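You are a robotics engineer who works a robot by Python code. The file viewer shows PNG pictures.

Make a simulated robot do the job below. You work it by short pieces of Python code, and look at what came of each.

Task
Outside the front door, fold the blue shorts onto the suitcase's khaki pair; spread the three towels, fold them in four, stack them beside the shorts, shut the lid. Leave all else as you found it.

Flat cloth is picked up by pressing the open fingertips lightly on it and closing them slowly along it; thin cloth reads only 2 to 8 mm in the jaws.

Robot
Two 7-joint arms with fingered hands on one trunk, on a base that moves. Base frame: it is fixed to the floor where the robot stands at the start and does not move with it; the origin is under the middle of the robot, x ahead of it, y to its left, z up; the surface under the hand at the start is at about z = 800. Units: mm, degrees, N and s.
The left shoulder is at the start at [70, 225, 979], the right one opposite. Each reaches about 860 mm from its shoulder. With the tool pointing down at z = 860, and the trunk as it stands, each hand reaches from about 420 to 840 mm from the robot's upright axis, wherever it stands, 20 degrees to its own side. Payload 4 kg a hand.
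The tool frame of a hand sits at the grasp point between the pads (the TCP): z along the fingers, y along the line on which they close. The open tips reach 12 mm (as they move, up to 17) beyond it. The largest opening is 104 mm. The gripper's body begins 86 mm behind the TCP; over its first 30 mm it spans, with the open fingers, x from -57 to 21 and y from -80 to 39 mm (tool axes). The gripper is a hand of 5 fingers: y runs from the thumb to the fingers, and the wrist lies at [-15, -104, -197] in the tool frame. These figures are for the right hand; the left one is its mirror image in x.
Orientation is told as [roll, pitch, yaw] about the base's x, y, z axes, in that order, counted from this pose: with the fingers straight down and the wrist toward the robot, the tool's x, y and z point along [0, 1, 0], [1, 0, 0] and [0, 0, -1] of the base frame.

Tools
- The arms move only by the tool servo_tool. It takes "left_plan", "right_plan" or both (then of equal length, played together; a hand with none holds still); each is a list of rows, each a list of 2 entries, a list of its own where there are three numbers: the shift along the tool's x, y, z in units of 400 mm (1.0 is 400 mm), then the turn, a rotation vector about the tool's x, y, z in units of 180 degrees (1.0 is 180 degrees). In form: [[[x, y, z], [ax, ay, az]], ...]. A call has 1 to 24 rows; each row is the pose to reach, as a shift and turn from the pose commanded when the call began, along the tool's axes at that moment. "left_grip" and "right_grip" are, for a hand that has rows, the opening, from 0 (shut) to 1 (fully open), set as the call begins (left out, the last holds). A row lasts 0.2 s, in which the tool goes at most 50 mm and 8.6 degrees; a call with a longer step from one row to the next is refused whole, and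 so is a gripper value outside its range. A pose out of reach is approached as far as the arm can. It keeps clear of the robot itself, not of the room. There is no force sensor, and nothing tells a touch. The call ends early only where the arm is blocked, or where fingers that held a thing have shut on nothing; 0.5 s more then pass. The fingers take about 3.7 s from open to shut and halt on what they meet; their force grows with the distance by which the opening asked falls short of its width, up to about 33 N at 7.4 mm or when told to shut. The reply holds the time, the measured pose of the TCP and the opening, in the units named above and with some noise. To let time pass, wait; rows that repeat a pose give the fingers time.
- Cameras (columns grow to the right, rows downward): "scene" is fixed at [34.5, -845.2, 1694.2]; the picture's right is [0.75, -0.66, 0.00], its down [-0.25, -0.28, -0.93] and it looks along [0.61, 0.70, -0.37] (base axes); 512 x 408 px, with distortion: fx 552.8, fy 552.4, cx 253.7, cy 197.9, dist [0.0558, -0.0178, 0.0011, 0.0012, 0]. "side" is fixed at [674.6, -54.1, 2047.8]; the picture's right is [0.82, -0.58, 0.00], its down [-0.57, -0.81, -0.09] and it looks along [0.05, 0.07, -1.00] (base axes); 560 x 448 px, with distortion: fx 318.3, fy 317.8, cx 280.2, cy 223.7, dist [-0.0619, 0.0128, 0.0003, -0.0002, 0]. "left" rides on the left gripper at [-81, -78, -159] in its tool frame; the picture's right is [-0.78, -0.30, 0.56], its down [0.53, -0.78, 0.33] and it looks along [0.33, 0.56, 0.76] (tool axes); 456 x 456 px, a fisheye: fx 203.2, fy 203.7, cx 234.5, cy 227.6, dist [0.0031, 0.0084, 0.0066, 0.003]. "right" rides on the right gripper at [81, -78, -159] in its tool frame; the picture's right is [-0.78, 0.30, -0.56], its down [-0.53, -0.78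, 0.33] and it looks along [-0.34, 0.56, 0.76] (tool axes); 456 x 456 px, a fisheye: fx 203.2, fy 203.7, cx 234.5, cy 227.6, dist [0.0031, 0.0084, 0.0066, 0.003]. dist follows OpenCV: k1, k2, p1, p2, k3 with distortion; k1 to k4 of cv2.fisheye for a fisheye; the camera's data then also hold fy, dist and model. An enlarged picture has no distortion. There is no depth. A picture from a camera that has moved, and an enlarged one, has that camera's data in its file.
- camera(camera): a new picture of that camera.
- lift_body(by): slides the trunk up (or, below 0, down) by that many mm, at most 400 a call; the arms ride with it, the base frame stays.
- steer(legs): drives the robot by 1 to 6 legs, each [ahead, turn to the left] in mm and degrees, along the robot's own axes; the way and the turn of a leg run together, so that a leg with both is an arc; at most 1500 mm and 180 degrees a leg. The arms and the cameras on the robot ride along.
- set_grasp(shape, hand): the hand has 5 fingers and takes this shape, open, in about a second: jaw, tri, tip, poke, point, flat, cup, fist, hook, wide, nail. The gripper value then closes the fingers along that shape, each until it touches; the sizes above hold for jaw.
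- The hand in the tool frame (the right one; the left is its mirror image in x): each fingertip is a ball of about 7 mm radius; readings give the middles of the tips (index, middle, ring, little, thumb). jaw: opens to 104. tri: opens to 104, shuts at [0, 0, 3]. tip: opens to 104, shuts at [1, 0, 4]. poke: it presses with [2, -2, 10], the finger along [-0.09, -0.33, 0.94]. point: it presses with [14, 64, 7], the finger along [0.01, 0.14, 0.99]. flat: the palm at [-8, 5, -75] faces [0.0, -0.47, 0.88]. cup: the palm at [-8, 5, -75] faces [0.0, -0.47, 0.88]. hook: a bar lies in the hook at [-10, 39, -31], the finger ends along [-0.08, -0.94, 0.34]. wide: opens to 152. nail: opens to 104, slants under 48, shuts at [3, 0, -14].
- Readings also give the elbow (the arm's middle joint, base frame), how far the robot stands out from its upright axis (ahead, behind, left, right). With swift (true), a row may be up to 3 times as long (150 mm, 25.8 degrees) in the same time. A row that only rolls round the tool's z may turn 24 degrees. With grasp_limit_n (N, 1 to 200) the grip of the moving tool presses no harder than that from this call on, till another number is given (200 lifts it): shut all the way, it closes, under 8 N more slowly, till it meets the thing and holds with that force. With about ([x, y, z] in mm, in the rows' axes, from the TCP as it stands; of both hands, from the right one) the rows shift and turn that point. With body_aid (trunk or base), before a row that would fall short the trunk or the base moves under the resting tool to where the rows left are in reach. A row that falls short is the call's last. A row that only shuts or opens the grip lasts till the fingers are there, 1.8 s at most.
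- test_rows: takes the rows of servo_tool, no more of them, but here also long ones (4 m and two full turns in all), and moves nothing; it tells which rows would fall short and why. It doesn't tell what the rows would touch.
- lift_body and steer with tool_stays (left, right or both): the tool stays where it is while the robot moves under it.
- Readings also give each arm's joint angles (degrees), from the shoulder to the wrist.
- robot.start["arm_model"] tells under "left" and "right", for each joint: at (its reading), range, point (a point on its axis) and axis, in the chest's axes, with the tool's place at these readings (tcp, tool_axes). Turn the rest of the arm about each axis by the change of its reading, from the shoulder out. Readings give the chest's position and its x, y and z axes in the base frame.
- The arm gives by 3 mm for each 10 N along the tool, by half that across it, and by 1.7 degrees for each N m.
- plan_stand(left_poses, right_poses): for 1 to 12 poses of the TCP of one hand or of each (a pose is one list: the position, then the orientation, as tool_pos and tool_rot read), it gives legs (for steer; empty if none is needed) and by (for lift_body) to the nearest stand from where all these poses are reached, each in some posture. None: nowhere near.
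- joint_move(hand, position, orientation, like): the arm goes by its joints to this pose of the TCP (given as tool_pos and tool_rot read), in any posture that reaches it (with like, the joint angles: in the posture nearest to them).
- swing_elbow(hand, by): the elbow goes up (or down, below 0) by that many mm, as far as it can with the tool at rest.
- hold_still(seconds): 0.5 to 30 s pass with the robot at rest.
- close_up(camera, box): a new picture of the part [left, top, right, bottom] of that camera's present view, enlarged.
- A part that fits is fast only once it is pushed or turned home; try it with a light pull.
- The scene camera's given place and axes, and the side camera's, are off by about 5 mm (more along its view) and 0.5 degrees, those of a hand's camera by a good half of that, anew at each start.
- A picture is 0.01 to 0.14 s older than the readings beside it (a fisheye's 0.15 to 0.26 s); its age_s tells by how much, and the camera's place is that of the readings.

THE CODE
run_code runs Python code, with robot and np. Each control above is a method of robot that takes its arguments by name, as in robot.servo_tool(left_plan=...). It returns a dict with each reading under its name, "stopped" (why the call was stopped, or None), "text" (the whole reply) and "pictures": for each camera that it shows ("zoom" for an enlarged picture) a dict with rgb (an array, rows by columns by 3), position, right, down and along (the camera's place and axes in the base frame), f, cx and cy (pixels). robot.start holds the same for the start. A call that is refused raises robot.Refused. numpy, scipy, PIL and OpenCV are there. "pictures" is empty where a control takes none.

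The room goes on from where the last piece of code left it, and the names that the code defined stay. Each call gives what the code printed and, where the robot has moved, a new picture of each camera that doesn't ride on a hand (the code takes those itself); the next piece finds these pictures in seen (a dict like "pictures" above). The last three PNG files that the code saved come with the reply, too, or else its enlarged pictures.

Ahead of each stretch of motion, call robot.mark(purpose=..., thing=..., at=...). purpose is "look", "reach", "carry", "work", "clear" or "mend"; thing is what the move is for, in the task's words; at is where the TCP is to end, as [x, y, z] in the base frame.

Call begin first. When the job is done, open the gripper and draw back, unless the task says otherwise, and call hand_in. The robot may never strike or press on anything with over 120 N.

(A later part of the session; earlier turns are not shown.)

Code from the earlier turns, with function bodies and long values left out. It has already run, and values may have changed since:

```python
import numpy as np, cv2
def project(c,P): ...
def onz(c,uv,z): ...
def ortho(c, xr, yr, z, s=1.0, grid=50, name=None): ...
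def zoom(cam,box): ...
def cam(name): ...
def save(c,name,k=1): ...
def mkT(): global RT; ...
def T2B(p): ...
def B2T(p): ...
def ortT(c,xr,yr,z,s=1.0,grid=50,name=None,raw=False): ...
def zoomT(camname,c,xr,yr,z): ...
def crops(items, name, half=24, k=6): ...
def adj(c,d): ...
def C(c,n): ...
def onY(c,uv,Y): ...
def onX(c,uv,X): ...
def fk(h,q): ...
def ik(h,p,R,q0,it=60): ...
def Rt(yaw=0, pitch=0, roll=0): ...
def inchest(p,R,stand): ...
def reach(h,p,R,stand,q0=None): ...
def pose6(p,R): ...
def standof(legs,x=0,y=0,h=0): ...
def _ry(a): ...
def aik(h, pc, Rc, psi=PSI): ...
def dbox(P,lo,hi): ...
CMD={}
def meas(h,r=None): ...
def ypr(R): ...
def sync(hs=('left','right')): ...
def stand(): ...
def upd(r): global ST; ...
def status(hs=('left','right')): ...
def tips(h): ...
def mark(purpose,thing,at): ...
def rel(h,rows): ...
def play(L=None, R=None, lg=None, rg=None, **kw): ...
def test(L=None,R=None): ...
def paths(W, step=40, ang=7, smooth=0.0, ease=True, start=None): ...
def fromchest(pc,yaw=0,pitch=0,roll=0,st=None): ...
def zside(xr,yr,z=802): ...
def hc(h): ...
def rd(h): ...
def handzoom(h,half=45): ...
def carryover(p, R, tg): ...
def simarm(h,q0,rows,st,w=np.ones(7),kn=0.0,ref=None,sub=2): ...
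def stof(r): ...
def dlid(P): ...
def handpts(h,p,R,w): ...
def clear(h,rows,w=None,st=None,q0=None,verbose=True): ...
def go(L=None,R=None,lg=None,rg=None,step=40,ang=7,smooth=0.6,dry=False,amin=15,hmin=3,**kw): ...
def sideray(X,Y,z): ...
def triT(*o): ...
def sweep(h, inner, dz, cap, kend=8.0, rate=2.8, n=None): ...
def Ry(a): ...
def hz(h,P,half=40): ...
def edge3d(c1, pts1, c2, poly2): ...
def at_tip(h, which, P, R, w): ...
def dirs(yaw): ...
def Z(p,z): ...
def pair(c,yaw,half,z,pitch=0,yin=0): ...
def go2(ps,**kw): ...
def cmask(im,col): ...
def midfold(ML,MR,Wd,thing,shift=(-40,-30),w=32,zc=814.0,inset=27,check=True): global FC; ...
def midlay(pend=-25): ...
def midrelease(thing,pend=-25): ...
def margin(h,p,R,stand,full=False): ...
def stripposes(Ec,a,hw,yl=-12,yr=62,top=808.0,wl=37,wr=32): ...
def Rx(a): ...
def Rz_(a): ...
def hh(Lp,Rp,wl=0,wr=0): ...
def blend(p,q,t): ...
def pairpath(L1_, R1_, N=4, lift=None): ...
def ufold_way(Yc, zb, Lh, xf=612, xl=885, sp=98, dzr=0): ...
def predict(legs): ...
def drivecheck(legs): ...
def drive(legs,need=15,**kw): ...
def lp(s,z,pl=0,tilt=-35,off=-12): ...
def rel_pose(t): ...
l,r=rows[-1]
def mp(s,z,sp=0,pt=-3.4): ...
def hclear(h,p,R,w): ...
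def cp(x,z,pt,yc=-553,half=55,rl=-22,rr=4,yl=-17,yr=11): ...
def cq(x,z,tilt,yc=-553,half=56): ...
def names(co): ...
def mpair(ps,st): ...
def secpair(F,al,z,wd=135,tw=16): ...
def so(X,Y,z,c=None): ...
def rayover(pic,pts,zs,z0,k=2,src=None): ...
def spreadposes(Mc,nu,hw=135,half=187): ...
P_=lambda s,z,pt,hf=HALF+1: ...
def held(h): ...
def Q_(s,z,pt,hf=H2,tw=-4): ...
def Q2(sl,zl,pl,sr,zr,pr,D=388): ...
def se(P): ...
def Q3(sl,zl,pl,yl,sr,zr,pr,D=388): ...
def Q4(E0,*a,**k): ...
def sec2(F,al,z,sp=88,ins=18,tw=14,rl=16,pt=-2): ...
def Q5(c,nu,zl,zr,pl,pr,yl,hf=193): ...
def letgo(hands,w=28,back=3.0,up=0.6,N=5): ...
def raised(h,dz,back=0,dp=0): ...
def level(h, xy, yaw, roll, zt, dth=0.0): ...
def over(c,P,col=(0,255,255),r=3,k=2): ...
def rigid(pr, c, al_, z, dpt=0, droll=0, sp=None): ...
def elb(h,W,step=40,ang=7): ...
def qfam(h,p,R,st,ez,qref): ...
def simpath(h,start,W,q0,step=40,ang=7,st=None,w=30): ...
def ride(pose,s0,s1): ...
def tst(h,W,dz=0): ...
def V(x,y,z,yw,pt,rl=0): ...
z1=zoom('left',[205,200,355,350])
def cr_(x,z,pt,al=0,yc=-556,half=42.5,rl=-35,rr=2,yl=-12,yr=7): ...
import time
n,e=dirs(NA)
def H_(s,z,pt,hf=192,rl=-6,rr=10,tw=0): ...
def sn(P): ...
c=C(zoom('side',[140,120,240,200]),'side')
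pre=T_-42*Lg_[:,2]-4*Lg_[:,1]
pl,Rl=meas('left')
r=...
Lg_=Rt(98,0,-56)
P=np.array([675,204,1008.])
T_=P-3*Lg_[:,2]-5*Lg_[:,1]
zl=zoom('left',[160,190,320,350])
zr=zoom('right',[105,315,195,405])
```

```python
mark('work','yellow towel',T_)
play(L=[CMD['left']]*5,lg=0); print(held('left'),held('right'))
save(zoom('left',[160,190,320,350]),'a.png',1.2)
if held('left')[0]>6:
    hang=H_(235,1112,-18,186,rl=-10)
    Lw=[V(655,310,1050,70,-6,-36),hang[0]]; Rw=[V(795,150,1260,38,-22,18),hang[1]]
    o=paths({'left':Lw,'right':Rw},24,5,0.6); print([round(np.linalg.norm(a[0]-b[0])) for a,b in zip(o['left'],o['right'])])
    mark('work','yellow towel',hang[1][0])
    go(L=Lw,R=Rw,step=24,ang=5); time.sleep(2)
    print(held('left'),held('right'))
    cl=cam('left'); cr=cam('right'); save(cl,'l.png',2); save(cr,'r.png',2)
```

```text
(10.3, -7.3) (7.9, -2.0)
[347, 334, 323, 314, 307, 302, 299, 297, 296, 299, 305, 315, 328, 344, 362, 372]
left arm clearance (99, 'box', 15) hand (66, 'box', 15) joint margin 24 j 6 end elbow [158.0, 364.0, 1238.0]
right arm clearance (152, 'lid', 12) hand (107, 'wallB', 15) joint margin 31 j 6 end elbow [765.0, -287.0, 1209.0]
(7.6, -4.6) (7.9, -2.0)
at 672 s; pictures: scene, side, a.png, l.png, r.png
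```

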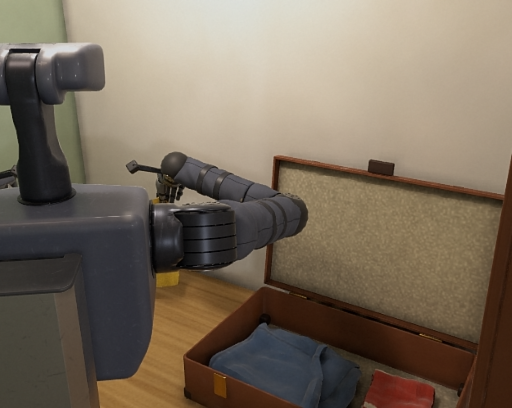

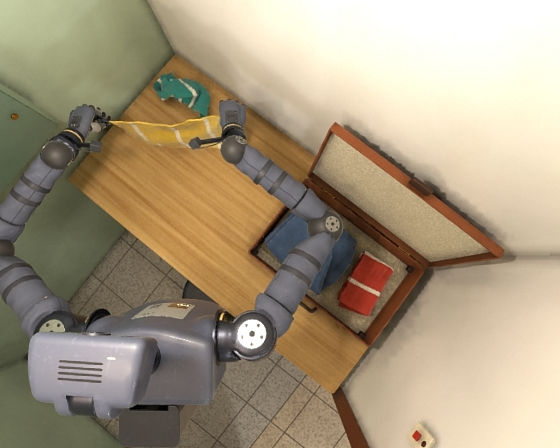

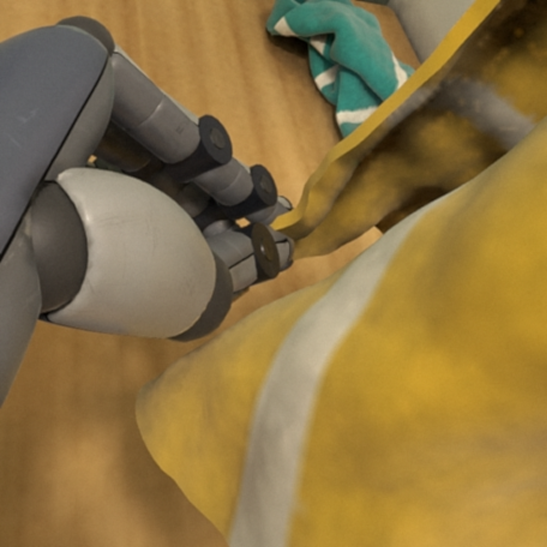

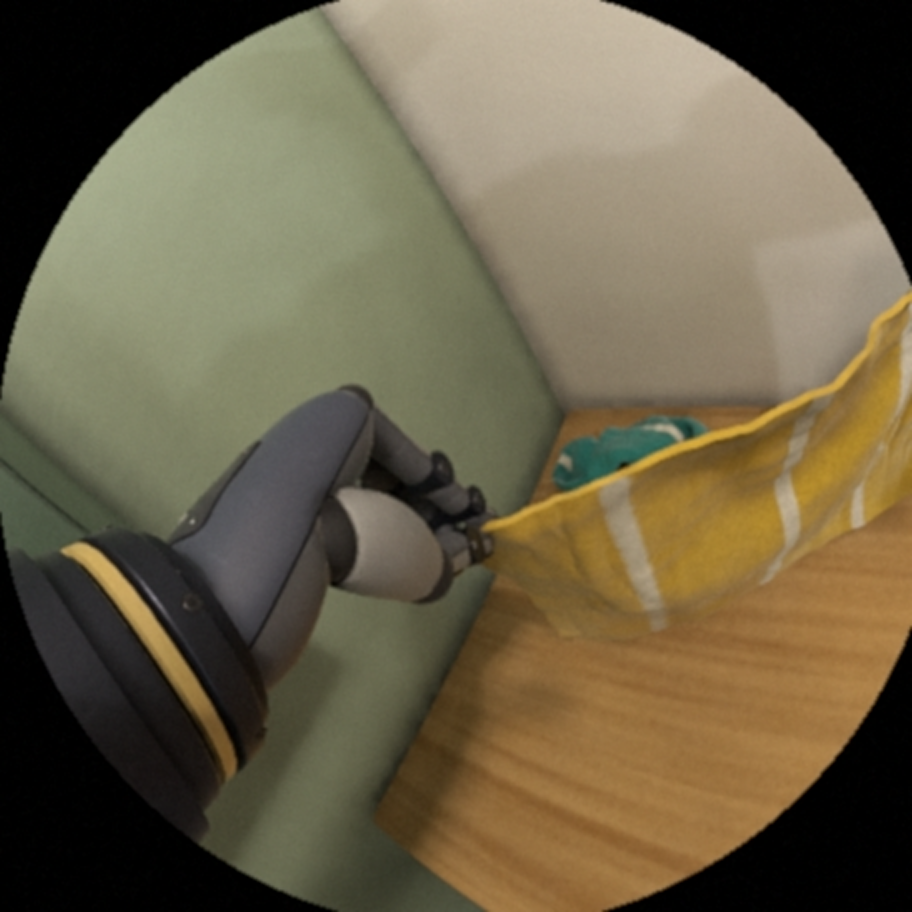

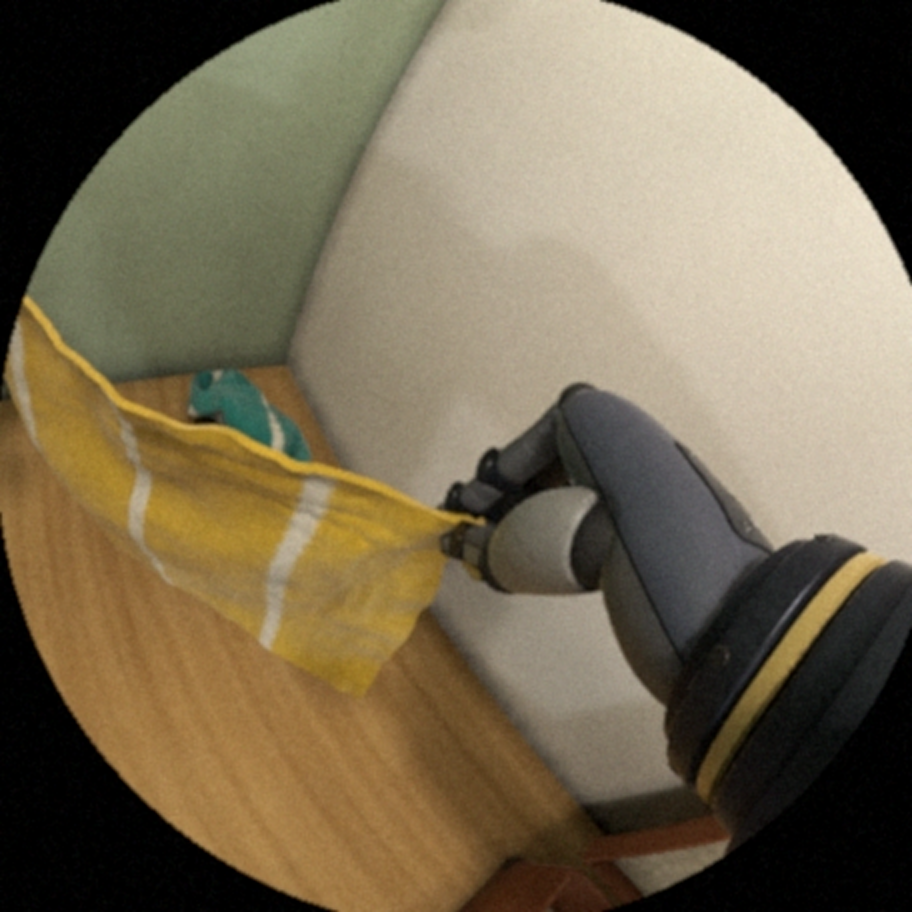

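```python
k=dict(rl=-8,rr=8)
lay=[H_(268,1072,-20,189,**k),H_(240,1034,-24,190,**k),H_(160,968,-24,190,**k),H_(75,892,-22,190,**k),H_(22,845,-20,190,**k),H_(0,820,-18,190,**k)]
mark('work','yellow towel',lay[-1][1][0])
go2(lay,step=[18,16,24,24,20,10],ang=5)
print(held('left'),held('right'))
c=zside((380,960),(-80,520),805); ortT(c,(380,960),(-80,520),805,s=1.5,name='a.png')
save(cam('left'),'l.png',2); save(cam('right'),'r.png',2)
```

```text
left arm clearance (87, 'box', 2) hand (33, 'table', 22) joint margin 32 j 4 end elbow [29.0, 290.0, 1129.0]
right arm clearance (8, 'cleft', 22) hand (14, 'cleft', 22) joint margin 32 j 4 end elbow [666.0, -413.0, 1073.0]
Traceback (most recent call last):
  File "code277", line 5, in <module>
    go2(lay,step=[18,16,24,24,20,10],ang=5)
    ~~~^^^^^^^^^^^^^^^^^^^^^^^^^^^^^^^^^^^^
  File "code74", line 4, in go2
    def go2(ps,**kw): return go(L=[p[0] for p in ps],R=[p[1] for p in ps],**kw)
                             ~~^^^^^^^^^^^^^^^^^^^^^^^^^^^^^^^^^^^^^^^^^^^^^^^^
  File "code33", line 38, in go
    if not ok: raise RuntimeError('move not made: check failed')
               ^^^^^^^^^^^^^^^^^^^^^^^^^^^^^^^^^^^^^^^^^^^^^^^^^
RuntimeError: move not made: check failed
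at 672 s; pictures: scene, side
```

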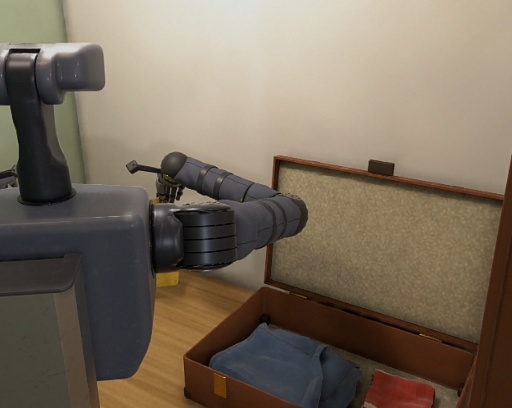

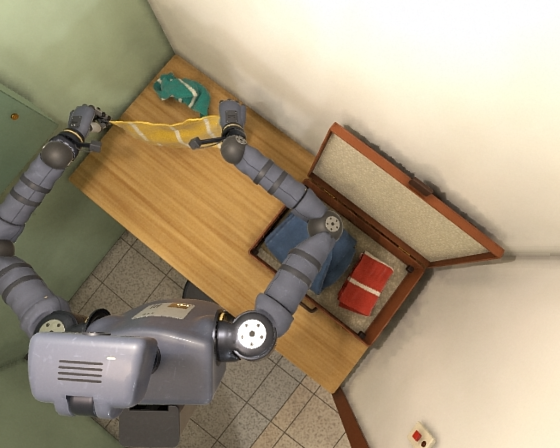

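```python
NN=np.array([560,150,0.])-25*e
k=dict(rl=-8,rr=3)
lay=[H_(268,1072,-20,189,**k),H_(240,1034,-24,190,**k),H_(160,968,-22,190,**k),H_(75,892,-18,190,**k),H_(22,845,-14,190,**k),H_(0,820,-13,190,**k)]
mark('work','yellow towel',lay[-1][1][0])
go2(lay,step=[18,16,24,24,20,10],ang=5)
print(held('left'),held('right'))
c=zside((360,940),(-60,540),805); ortT(c,(360,940),(-60,540),805,s=1.5,name='a.png')
save(cam('left'),'l.png',2); save(cam('right'),'r.png',2)
```

```text
left arm clearance (69, 'box', 3) hand (36, 'table', 23) joint margin 32 j 4 end elbow [23.0, 299.0, 1148.0]
right arm clearance (35, 'cleft', 23) hand (36, 'table', 23) joint margin 33 j 4 end elbow [683.0, -366.0, 1073.0]
(7.6, -4.6) (7.9, -2.0)
at 677 s; pictures: scene, side, a.png, l.png, r.png
```

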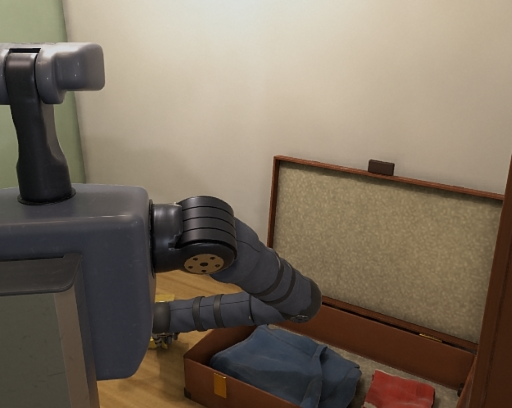

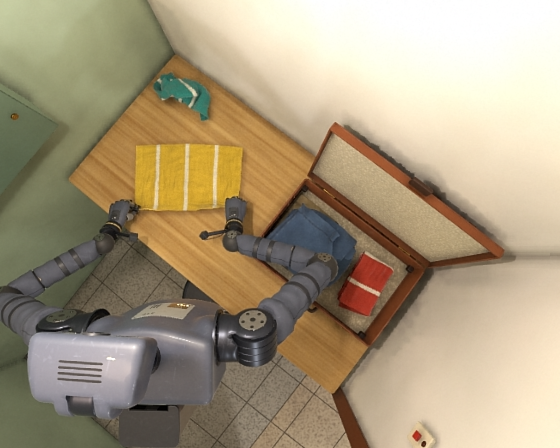

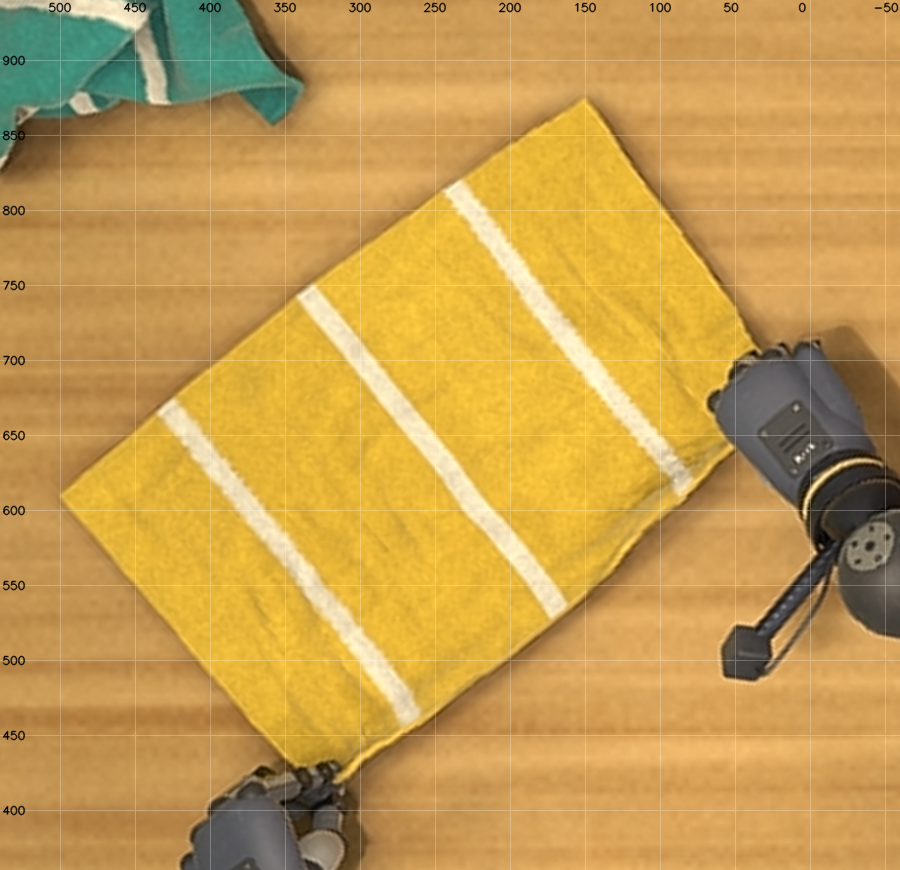

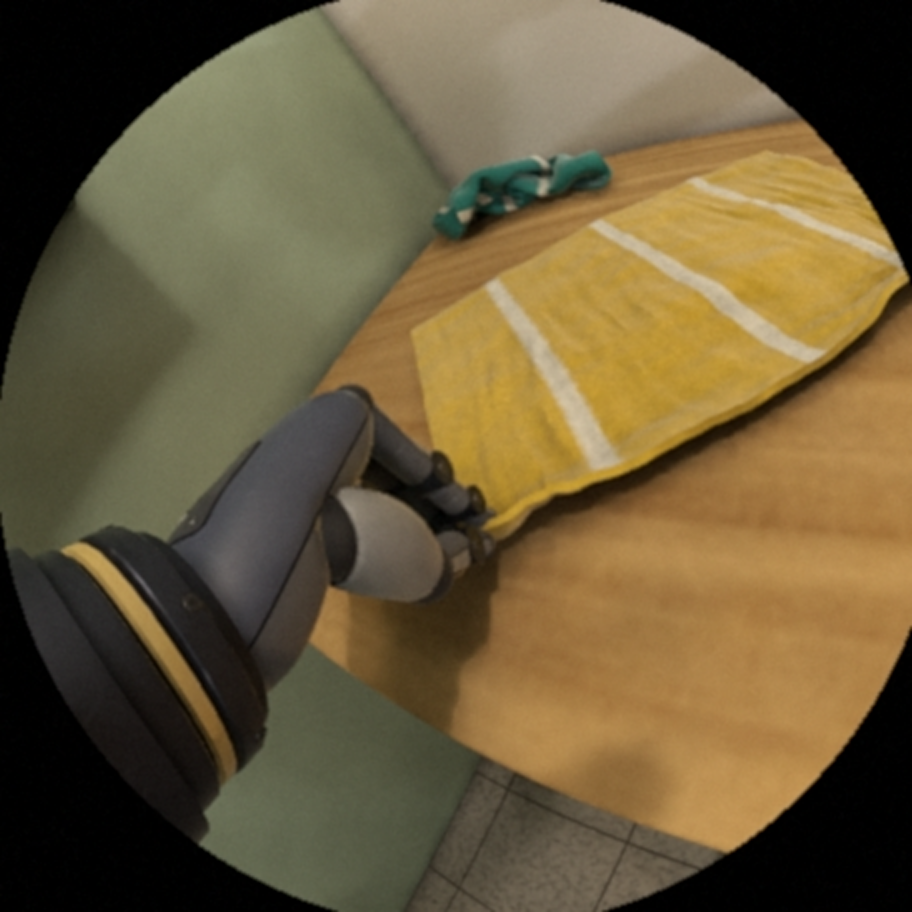

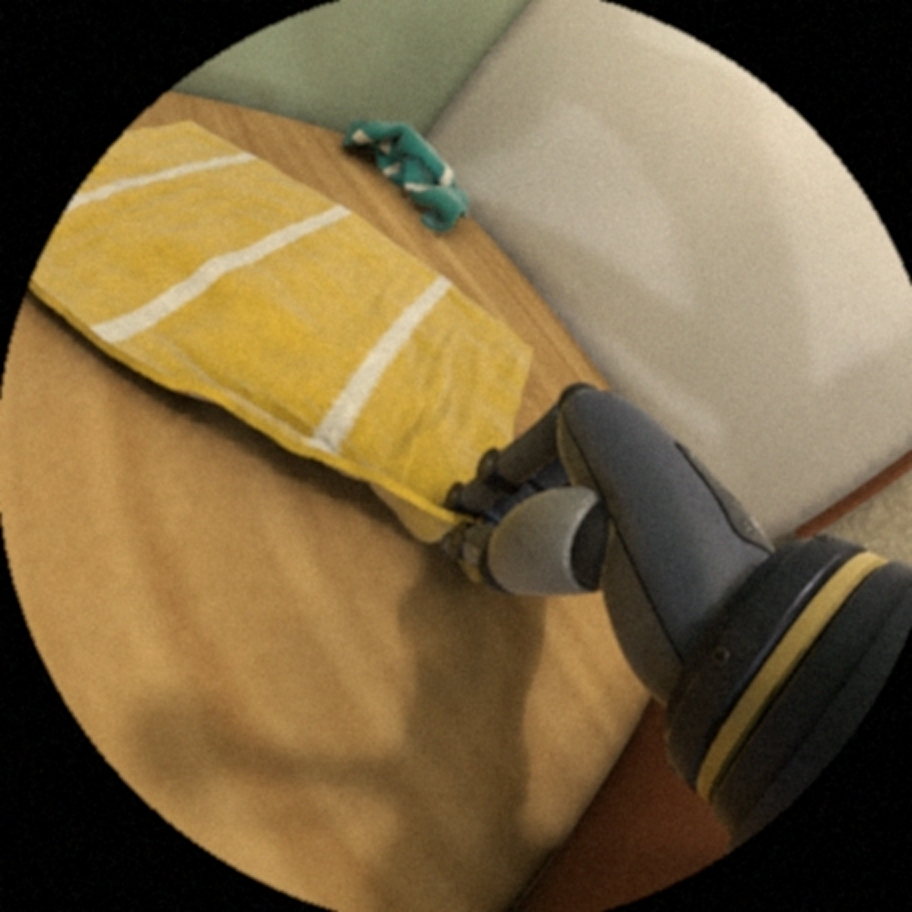

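```python
mark('clear','yellow towel',CMD['right'][0]+[0,0,40])
letgo(['left','right'],w=44,back=3.0,up=0.8,N=5)
Mc=np.array([631,240,0.]); NA1=37.2
hov=pair(Mc,NA1,193,868,-2)
mark('reach','yellow towel',hov[1][0]-[0,0,54])
go(L=[raised('left',30,6,2),hov[0]],R=[raised('right',30,6,2),hov[1]],step=[15,30],ang=6)
cl=cam('left'); cr=cam('right'); c=zside((360,940),(-60,540),805)
ortT(c,(360,940),(-60,540),805,s=1.4,name='a.png')
ortT(cl,(370,680),(260,540),805,s=2.6,grid=20,name='l.png'); ortT(cr,(620,920),(-60,220),805,s=2.6,grid=20,name='r.png');
```

```text
left arm clearance (142, 'box', 7) hand (45, 'table', 0) joint margin 27 j 4 end elbow [122.0, 336.0, 1159.0]
right arm clearance (44, 'cleft', 0) hand (45, 'table', 0) joint margin 27 j 4 end elbow [719.0, -295.0, 1111.0]
at 681 s; pictures: scene, side, a.png, l.png, r.png
```

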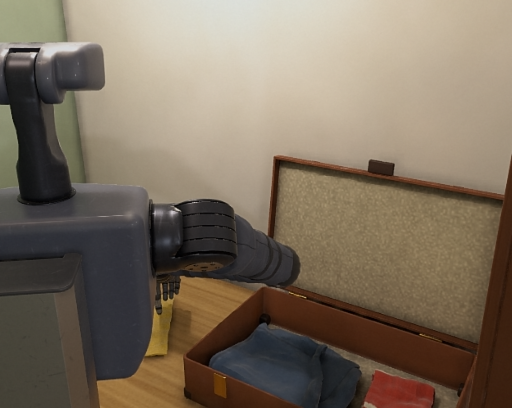

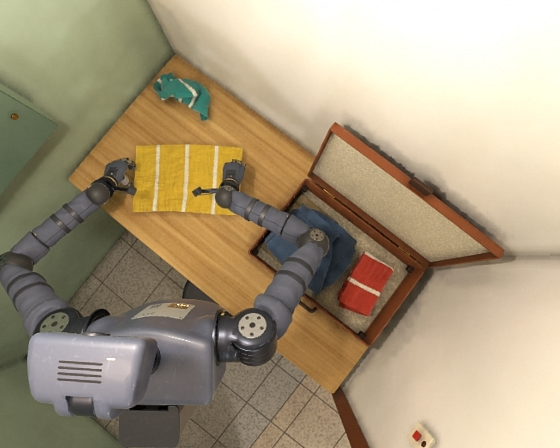

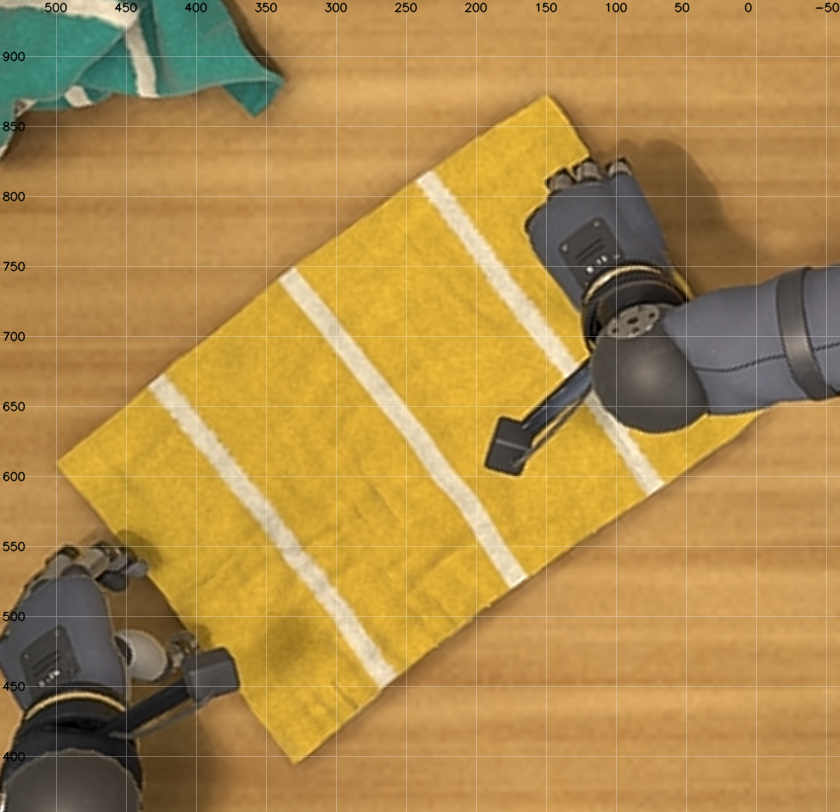

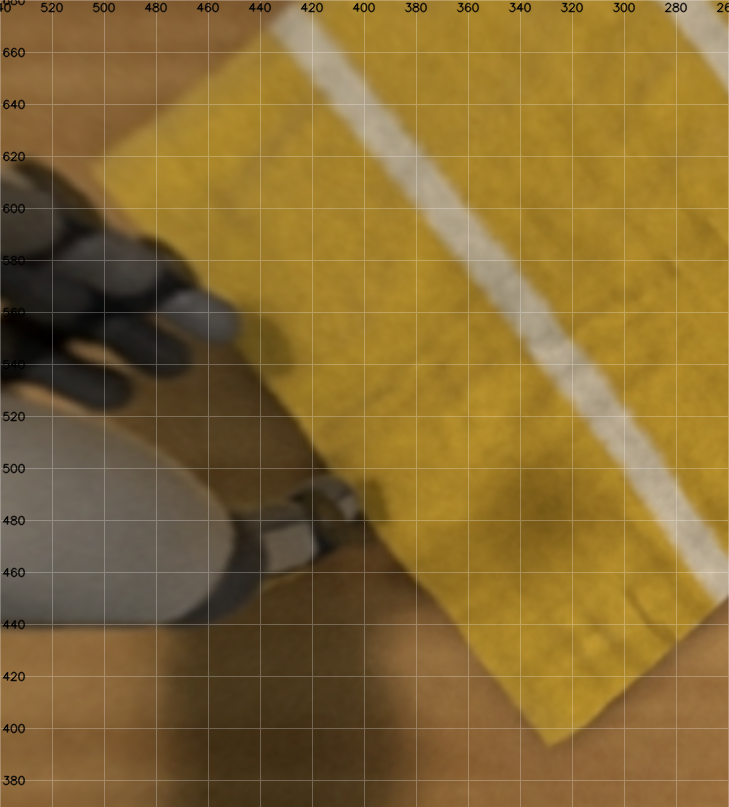

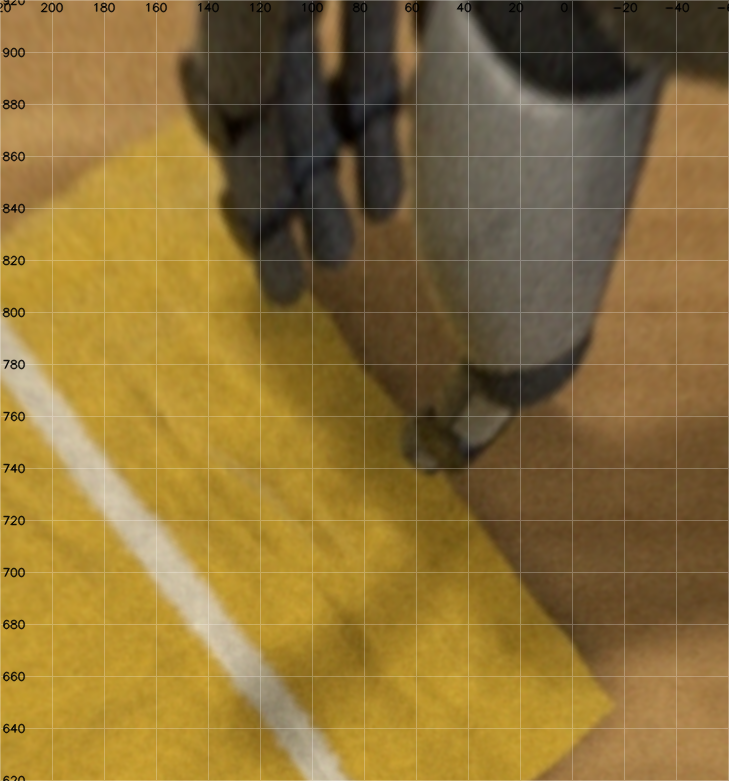

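```python
Mc=np.array([631.7,240.7,0.]); NA1=36.5; (a_,_),(b_,_)=pair(Mc,NA1,193,814)
print(rd('left')); print(rd('right'))
Lq=level('left',a_[:2],NA1,0,809.5); Rq=level('right',b_[:2],NA1,0,809.0)
go(L=[(Lq[0]+[0,0,13],Lq[1]),Lq],R=[(Rq[0]+[0,0,13],Rq[1]),Rq],step=[16,6.5],ang=4)
print(rd('left')); print(rd('right'))
save(np.hstack([zoom('left',[150,180,320,350])['rgb'],zoom('right',[150,180,320,350])['rgb']]),'a.png',1.2)
```

```text
l cmdz 868.0 err [0.1, 0.3, 0.4] rot [-0.1, -0.1, 0.3] w 43.4 tipz [3.8, 4.9, 0.2, -12.6, 3.0] tipy [29.0, 28.9, -30.6]
r cmdz 868.0 err [0.9, -0.5, 0.1] rot [-0.0, -0.0, 0.1] w 43.4 tipz [3.4, 3.8, -0.1, -12.9, 3.0] tipy [28.5, 29.3, -30.1]
left pitch -1.8 tcp z 813.5 tips z [810.6 809.5 814.2 827.1 809.5]
right pitch -0.8 tcp z 812.4 tips z [809.4 809.  812.9 825.7 809. ]
left arm clearance (142, 'box', 0) hand (35, 'table', 5) joint margin 49 j 4 end elbow [137.0, 326.0, 1137.0]
right arm clearance (80, 'cleft', 5) hand (35, 'table', 5) joint margin 46 j 6 end elbow [703.0, -288.0, 1091.0]
l cmdz 813.5 err [0.4, -0.2, 2.2] rot [0.1, -0.1, -0.0] w 43.7 tipz [3.8, 4.9, 0.2, -12.6, 3.0] tipy [29.0, 28.9, -30.6]
r cmdz 812.4 err [-0.1, -0.9, 2.0] rot [-0.1, -0.4, 0.3] w 43.7 tipz [3.4, 3.8, -0.1, -12.9, 3.0] tipy [28.5, 29.3, -30.1]
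at 682 s; pictures: scene, side, a.png
```

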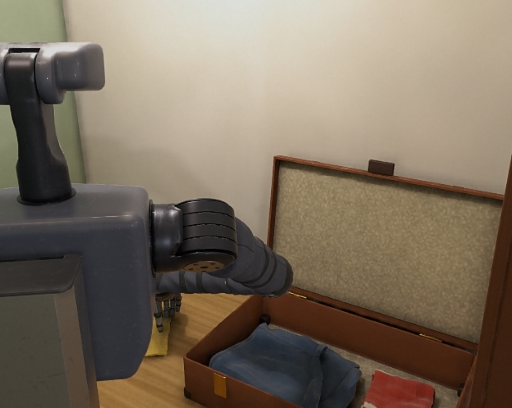

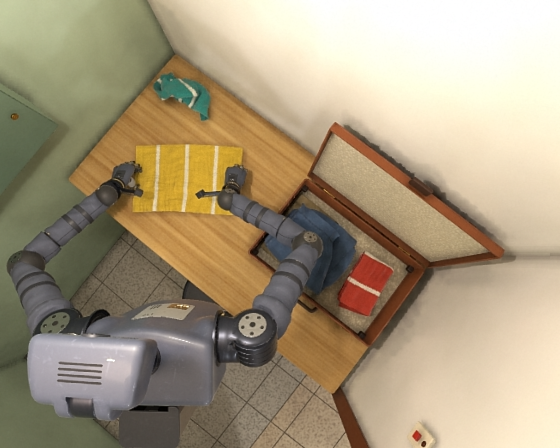

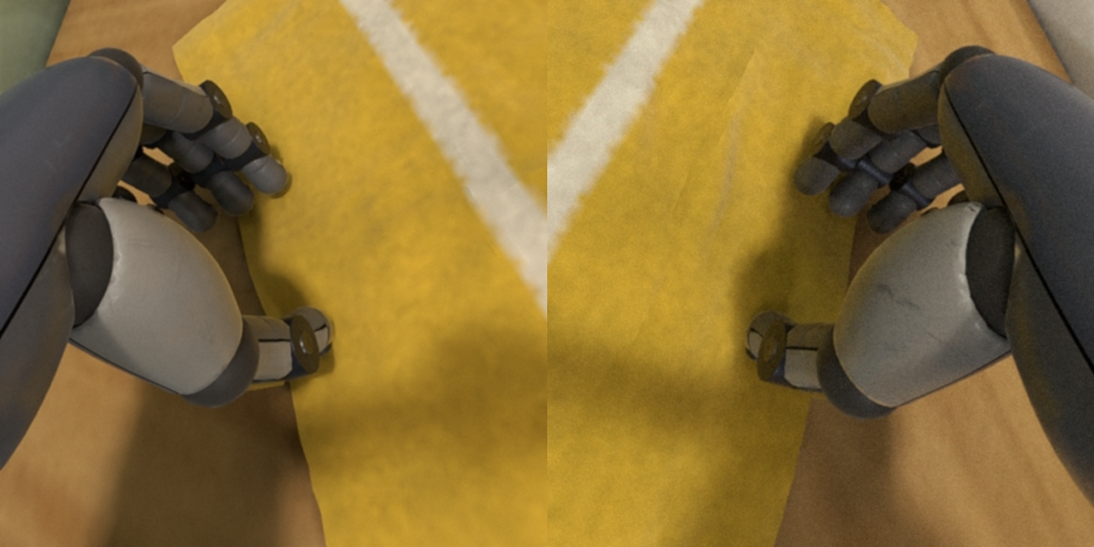

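```python
mark('work','yellow towel',CMD['right'][0])
play(L=[CMD['left']]*3,R=[CMD['right']]*3,lg=0,rg=0)
print(rd('left')); print(rd('right')); print(held('left'),held('right'))
c=zside((360,940),(-60,540),805); ortT(c,(360,940),(-60,540),805,s=1.4,name='b.png')
save(np.hstack([zoom('left',[150,180,320,350])['rgb'],zoom('right',[150,180,320,350])['rgb']]),'a.png',1.2)
```

```text
l cmdz 813.5 err [0.5, 0.5, 2.8] rot [0.0, -0.1, -0.0] w 0.0 tipz [5.3, 4.7, 0.4, -12.0, 4.0] tipy [4.5, 3.2, -10.3]
r cmdz 812.4 err [0.2, -0.8, 2.3] rot [-0.1, -0.3, 0.3] w 0.0 tipz [3.7, 4.8, -0.8, -12.7, 3.0] tipy [2.7, 2.4, -13.6]
(14.8, -10.3) (16.3, -13.6)
at 685 s; pictures: scene, side, b.png, a.png
```

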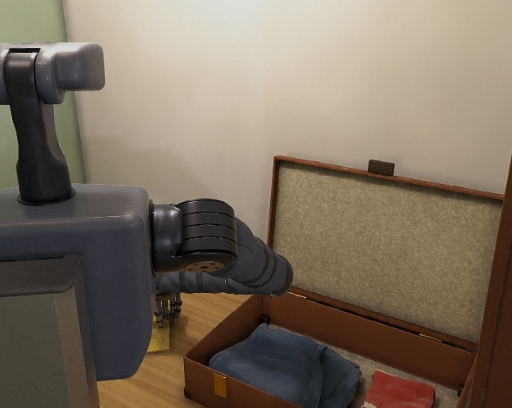

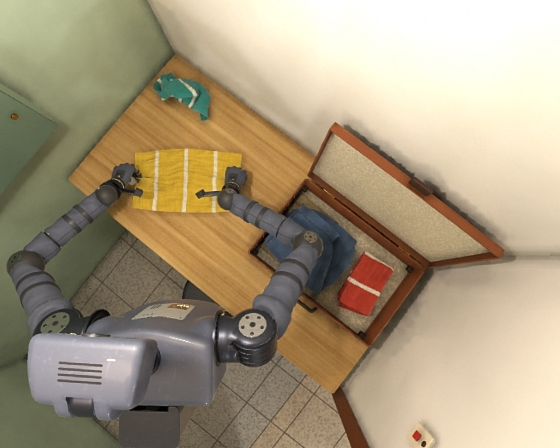

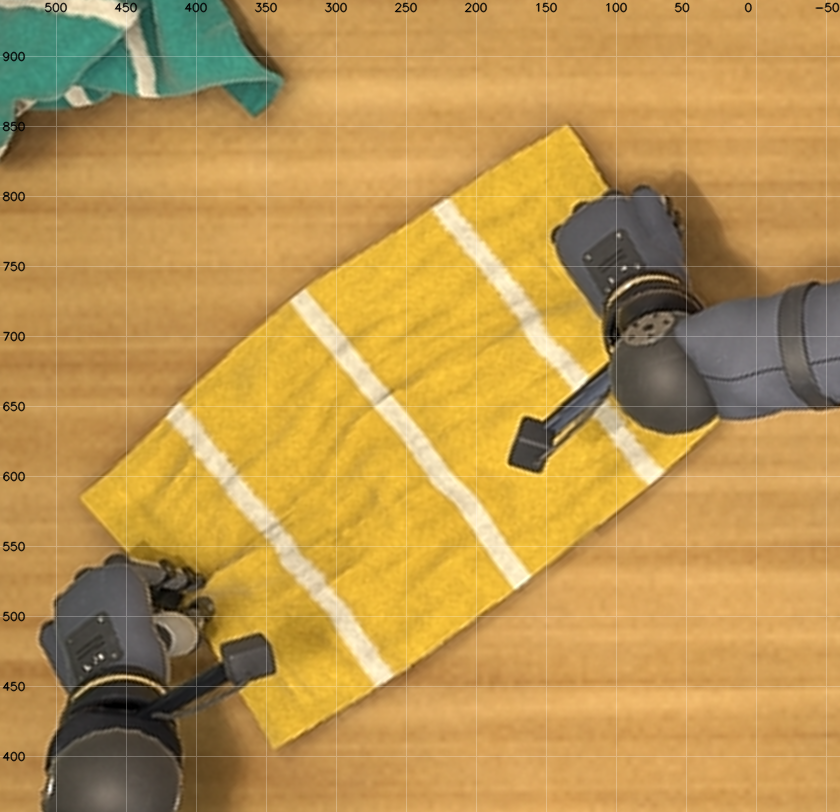

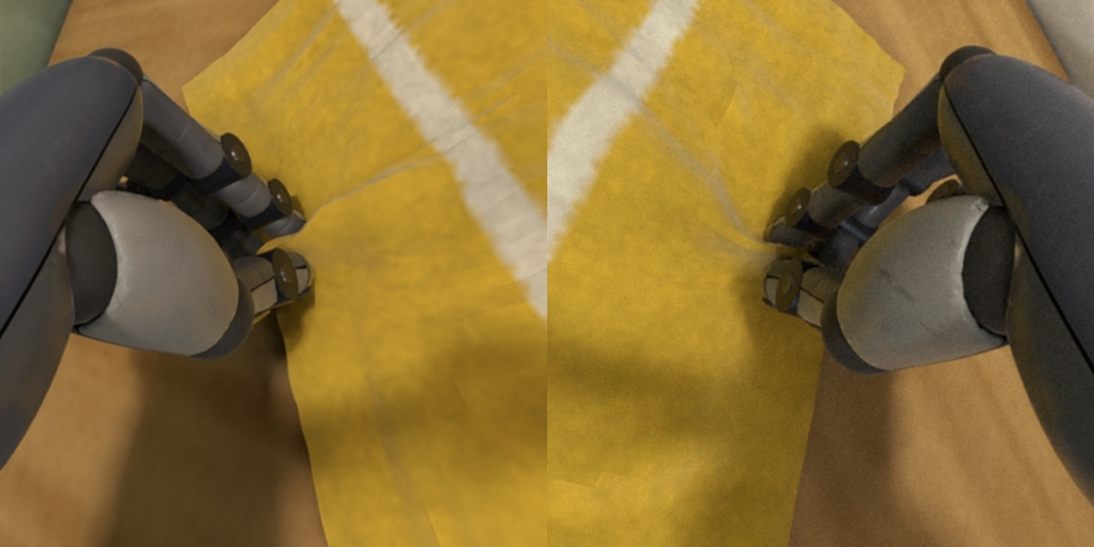

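```python
NU=80; n,e=dirs(NU); F1=np.array([566,150,0.])
def Q6(s,z,pt,hf=195,yl=-10,yr=-3,nu=None,c=None):
    nu=NU if nu is None else nu; c=F1+s*n if c is None else c; (a,A),(b,B)=pair(c,nu,hf,z,pt); return (a,Rz_(yl)@A),(b,Rz_(yr)@B)
up=[pair(Mc,NA1,193.5,830,-2),pair(Mc,NA1,194.5,905,-4),Q6(0,962,-10,nu=44,c=Mc+[0,8,0],yl=0,yr=0),Q6(0,970,-20,nu=62,c=np.array([615,280,0.]),yl=-5),Q6(170,962,-30)]
lay=[Q6(150,932,-34),Q6(100,900,-30),Q6(45,862,-24),Q6(5,827,-20,194)]
go2(up+lay,step=20,ang=5,dry=True)
mark('work','yellow towel',lay[-1][1][0])
go2(up,step=[8,20,24,24,24],ang=5); time.sleep(2)
print(held('left'),held('right'))
c=zside((360,860),(180,450),880); save(c,'a.png',1.6); cl=cam('left'); cr=cam('right'); save(cl,'l.png',2); save(cr,'r.png',2)
```

```text
left arm clearance (123, 'table', 28) hand (39, 'table', 28) joint margin 12 j 6 end elbow [81.0, 240.0, 1050.0]
right arm clearance (47, 'cleft', 28) hand (39, 'table', 28) joint margin 39 j 4 end elbow [714.0, -326.0, 1104.0]
ok 29 rows
left arm clearance (138, 'box', 7) hand (39, 'table', 0) joint margin 14 j 4 end elbow [53.0, 313.0, 1151.0]
right arm clearance (82, 'cleft', 0) hand (39, 'table', 0) joint margin 40 j 4 end elbow [727.0, -202.0, 1161.0]
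(12.7, -8.2) (14.2, -10.3)
at 691 s; pictures: scene, side, a.png, l.png, r.png
```

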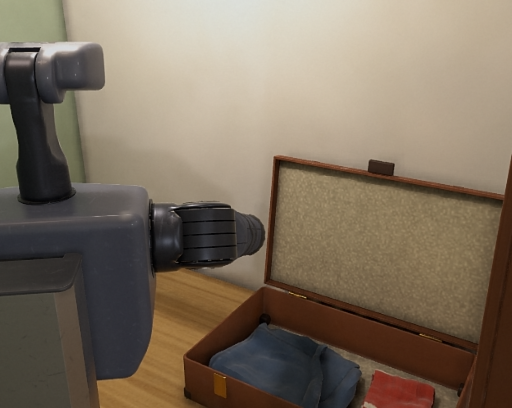

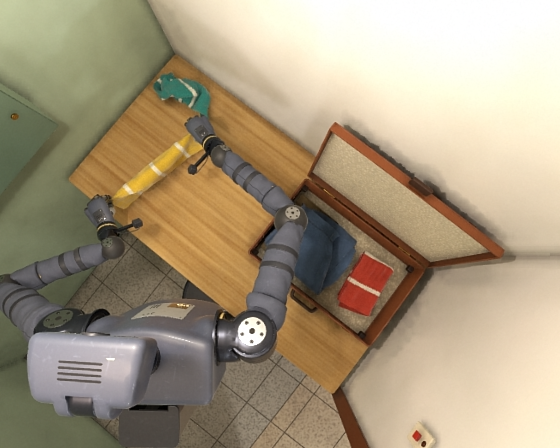

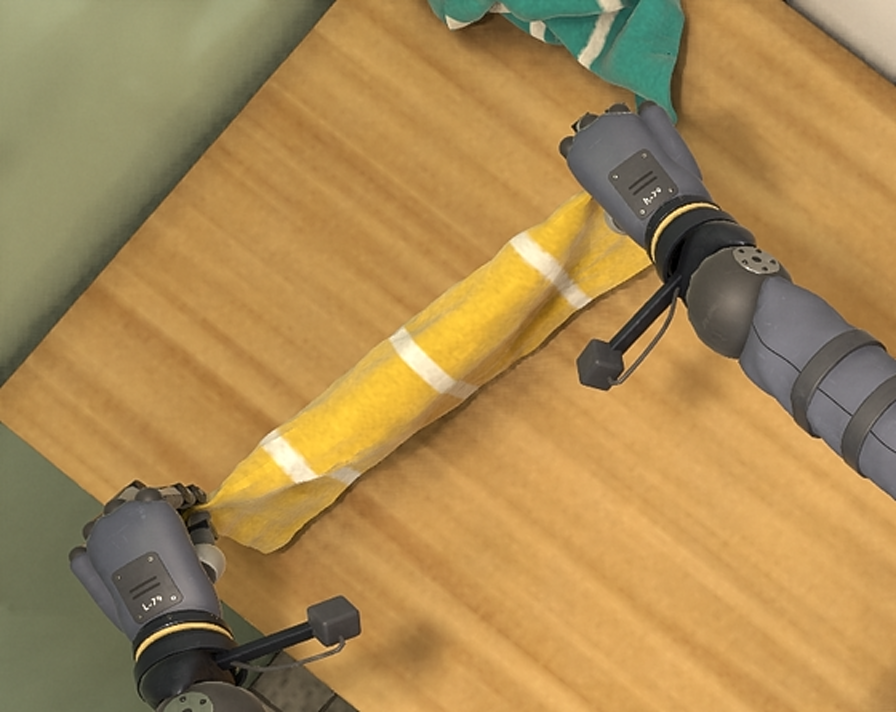

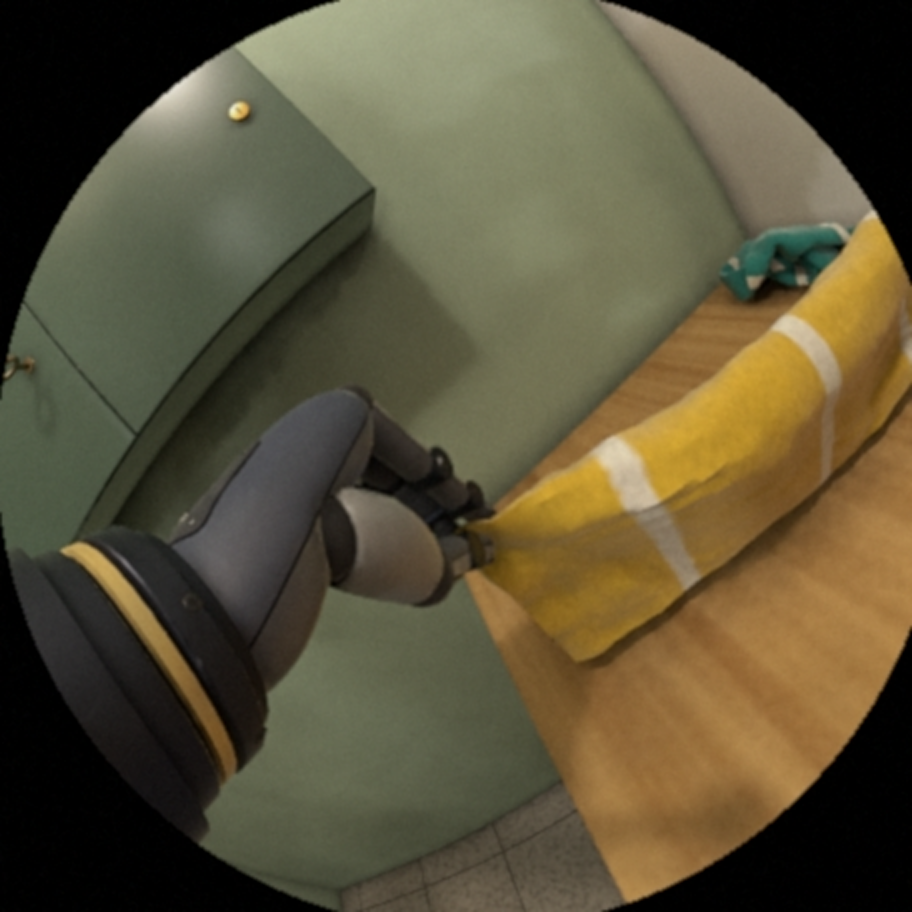

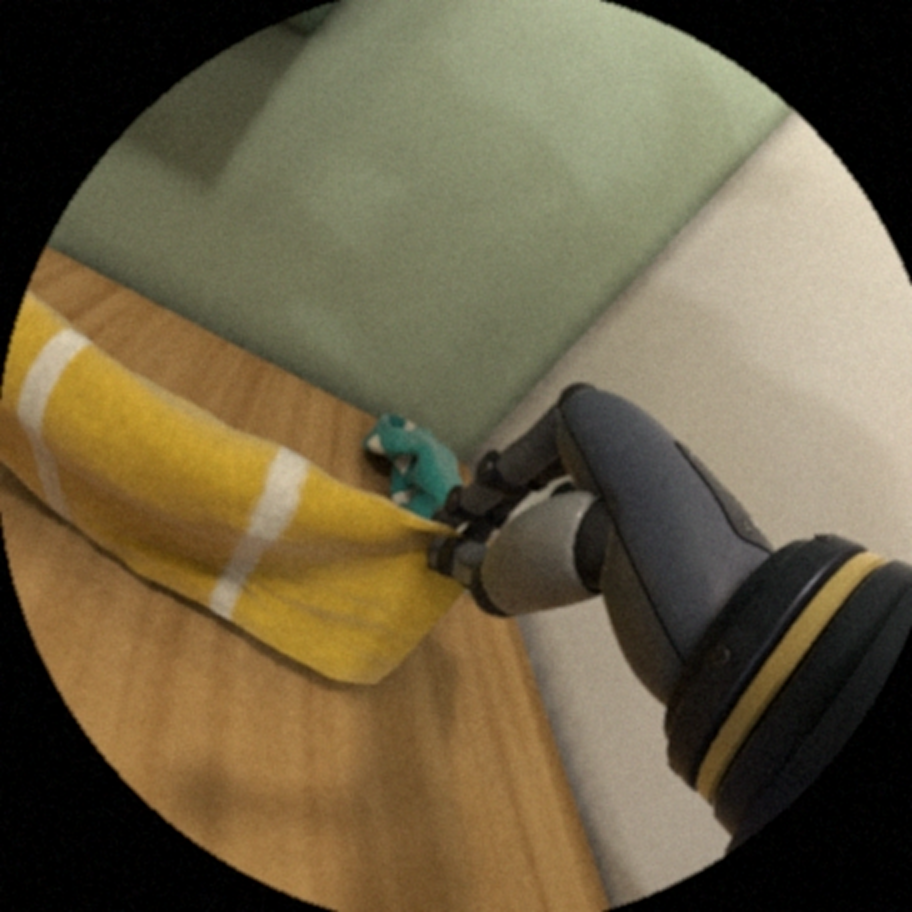

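```python
sync(); status()
import inspect
```

```text
t 689.4 stand [250.9, -179.8, 39.2, 1298.6]
  left [403.3, 351.5, 961.9] [70.1, -30.2, -0.1] err [0.0, 0.0, 0.0] w 0.0 elbow [55.0, 314.0, 1151.0] q [30, 62, -73, 130, -21, -94, 104]
  right [788.5, 283.0, 960.6] [76.7, -29.8, 0.1] err [0.0, 0.0, 0.0] w 0.0 elbow [726.0, -203.0, 1158.0] q [63, 20, -84, 67, 25, -14, 46]
at 691 s; pictures: none, as the robot has not moved
```

```python
sc=cam('scene'); sd_=cam('side')
a=cv2.resize(sc['rgb'],None,fx=2,fy=2,interpolation=cv2.INTER_CUBIC); save(a,'a.png')
uv=project(C(sc,'scene'),T2B(np.array([[590,310,880.]])))[0]; print(uv)
z1=zoom('scene',[uv[0]-75,uv[1]-60,uv[0]+75,uv[1]+60]); save(z1,'b.png',2)
l=cam('left'); r=cam('right'); save(np.hstack([l['rgb'],r['rgb']]),'c.png',1.6)
```

```text
[ 56.70306113 302.60611454]
Traceback (most recent call last):
  File "code284", line 4, in <module>
    z1=zoom('scene',[uv[0]-75,uv[1]-60,uv[0]+75,uv[1]+60]); save(z1,'b.png',2)
  File "code2", line 64, in zoom
    return robot.close_up(camera=cam,box=[int(b) for b in box])['pictures']['zoom']
           ~~~~~~~~~~~~~~^^^^^^^^^^^^^^^^^^^^^^^^^^^^^^^^^^^^^^
Refused: -18 is not a number from 0 to 512
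at 691 s; pictures: a.png
```

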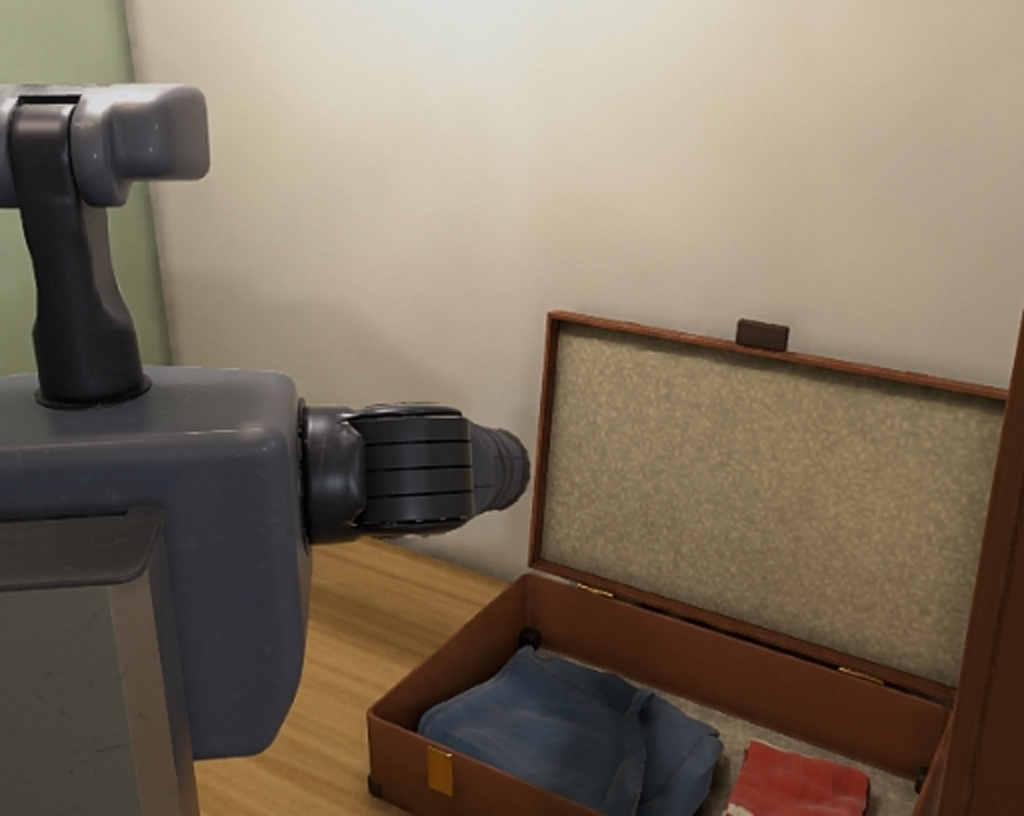

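```python
save(sd_,'a.png',2)
zs=zside((330,1000),(50,640),830); save(zs,'b.png',2)
l=cam('left'); r=cam('right'); save(np.hstack([l['rgb'],r['rgb']]),'c.png',1.6)
```

```text
at 691 s; pictures: a.png, b.png, c.png
```

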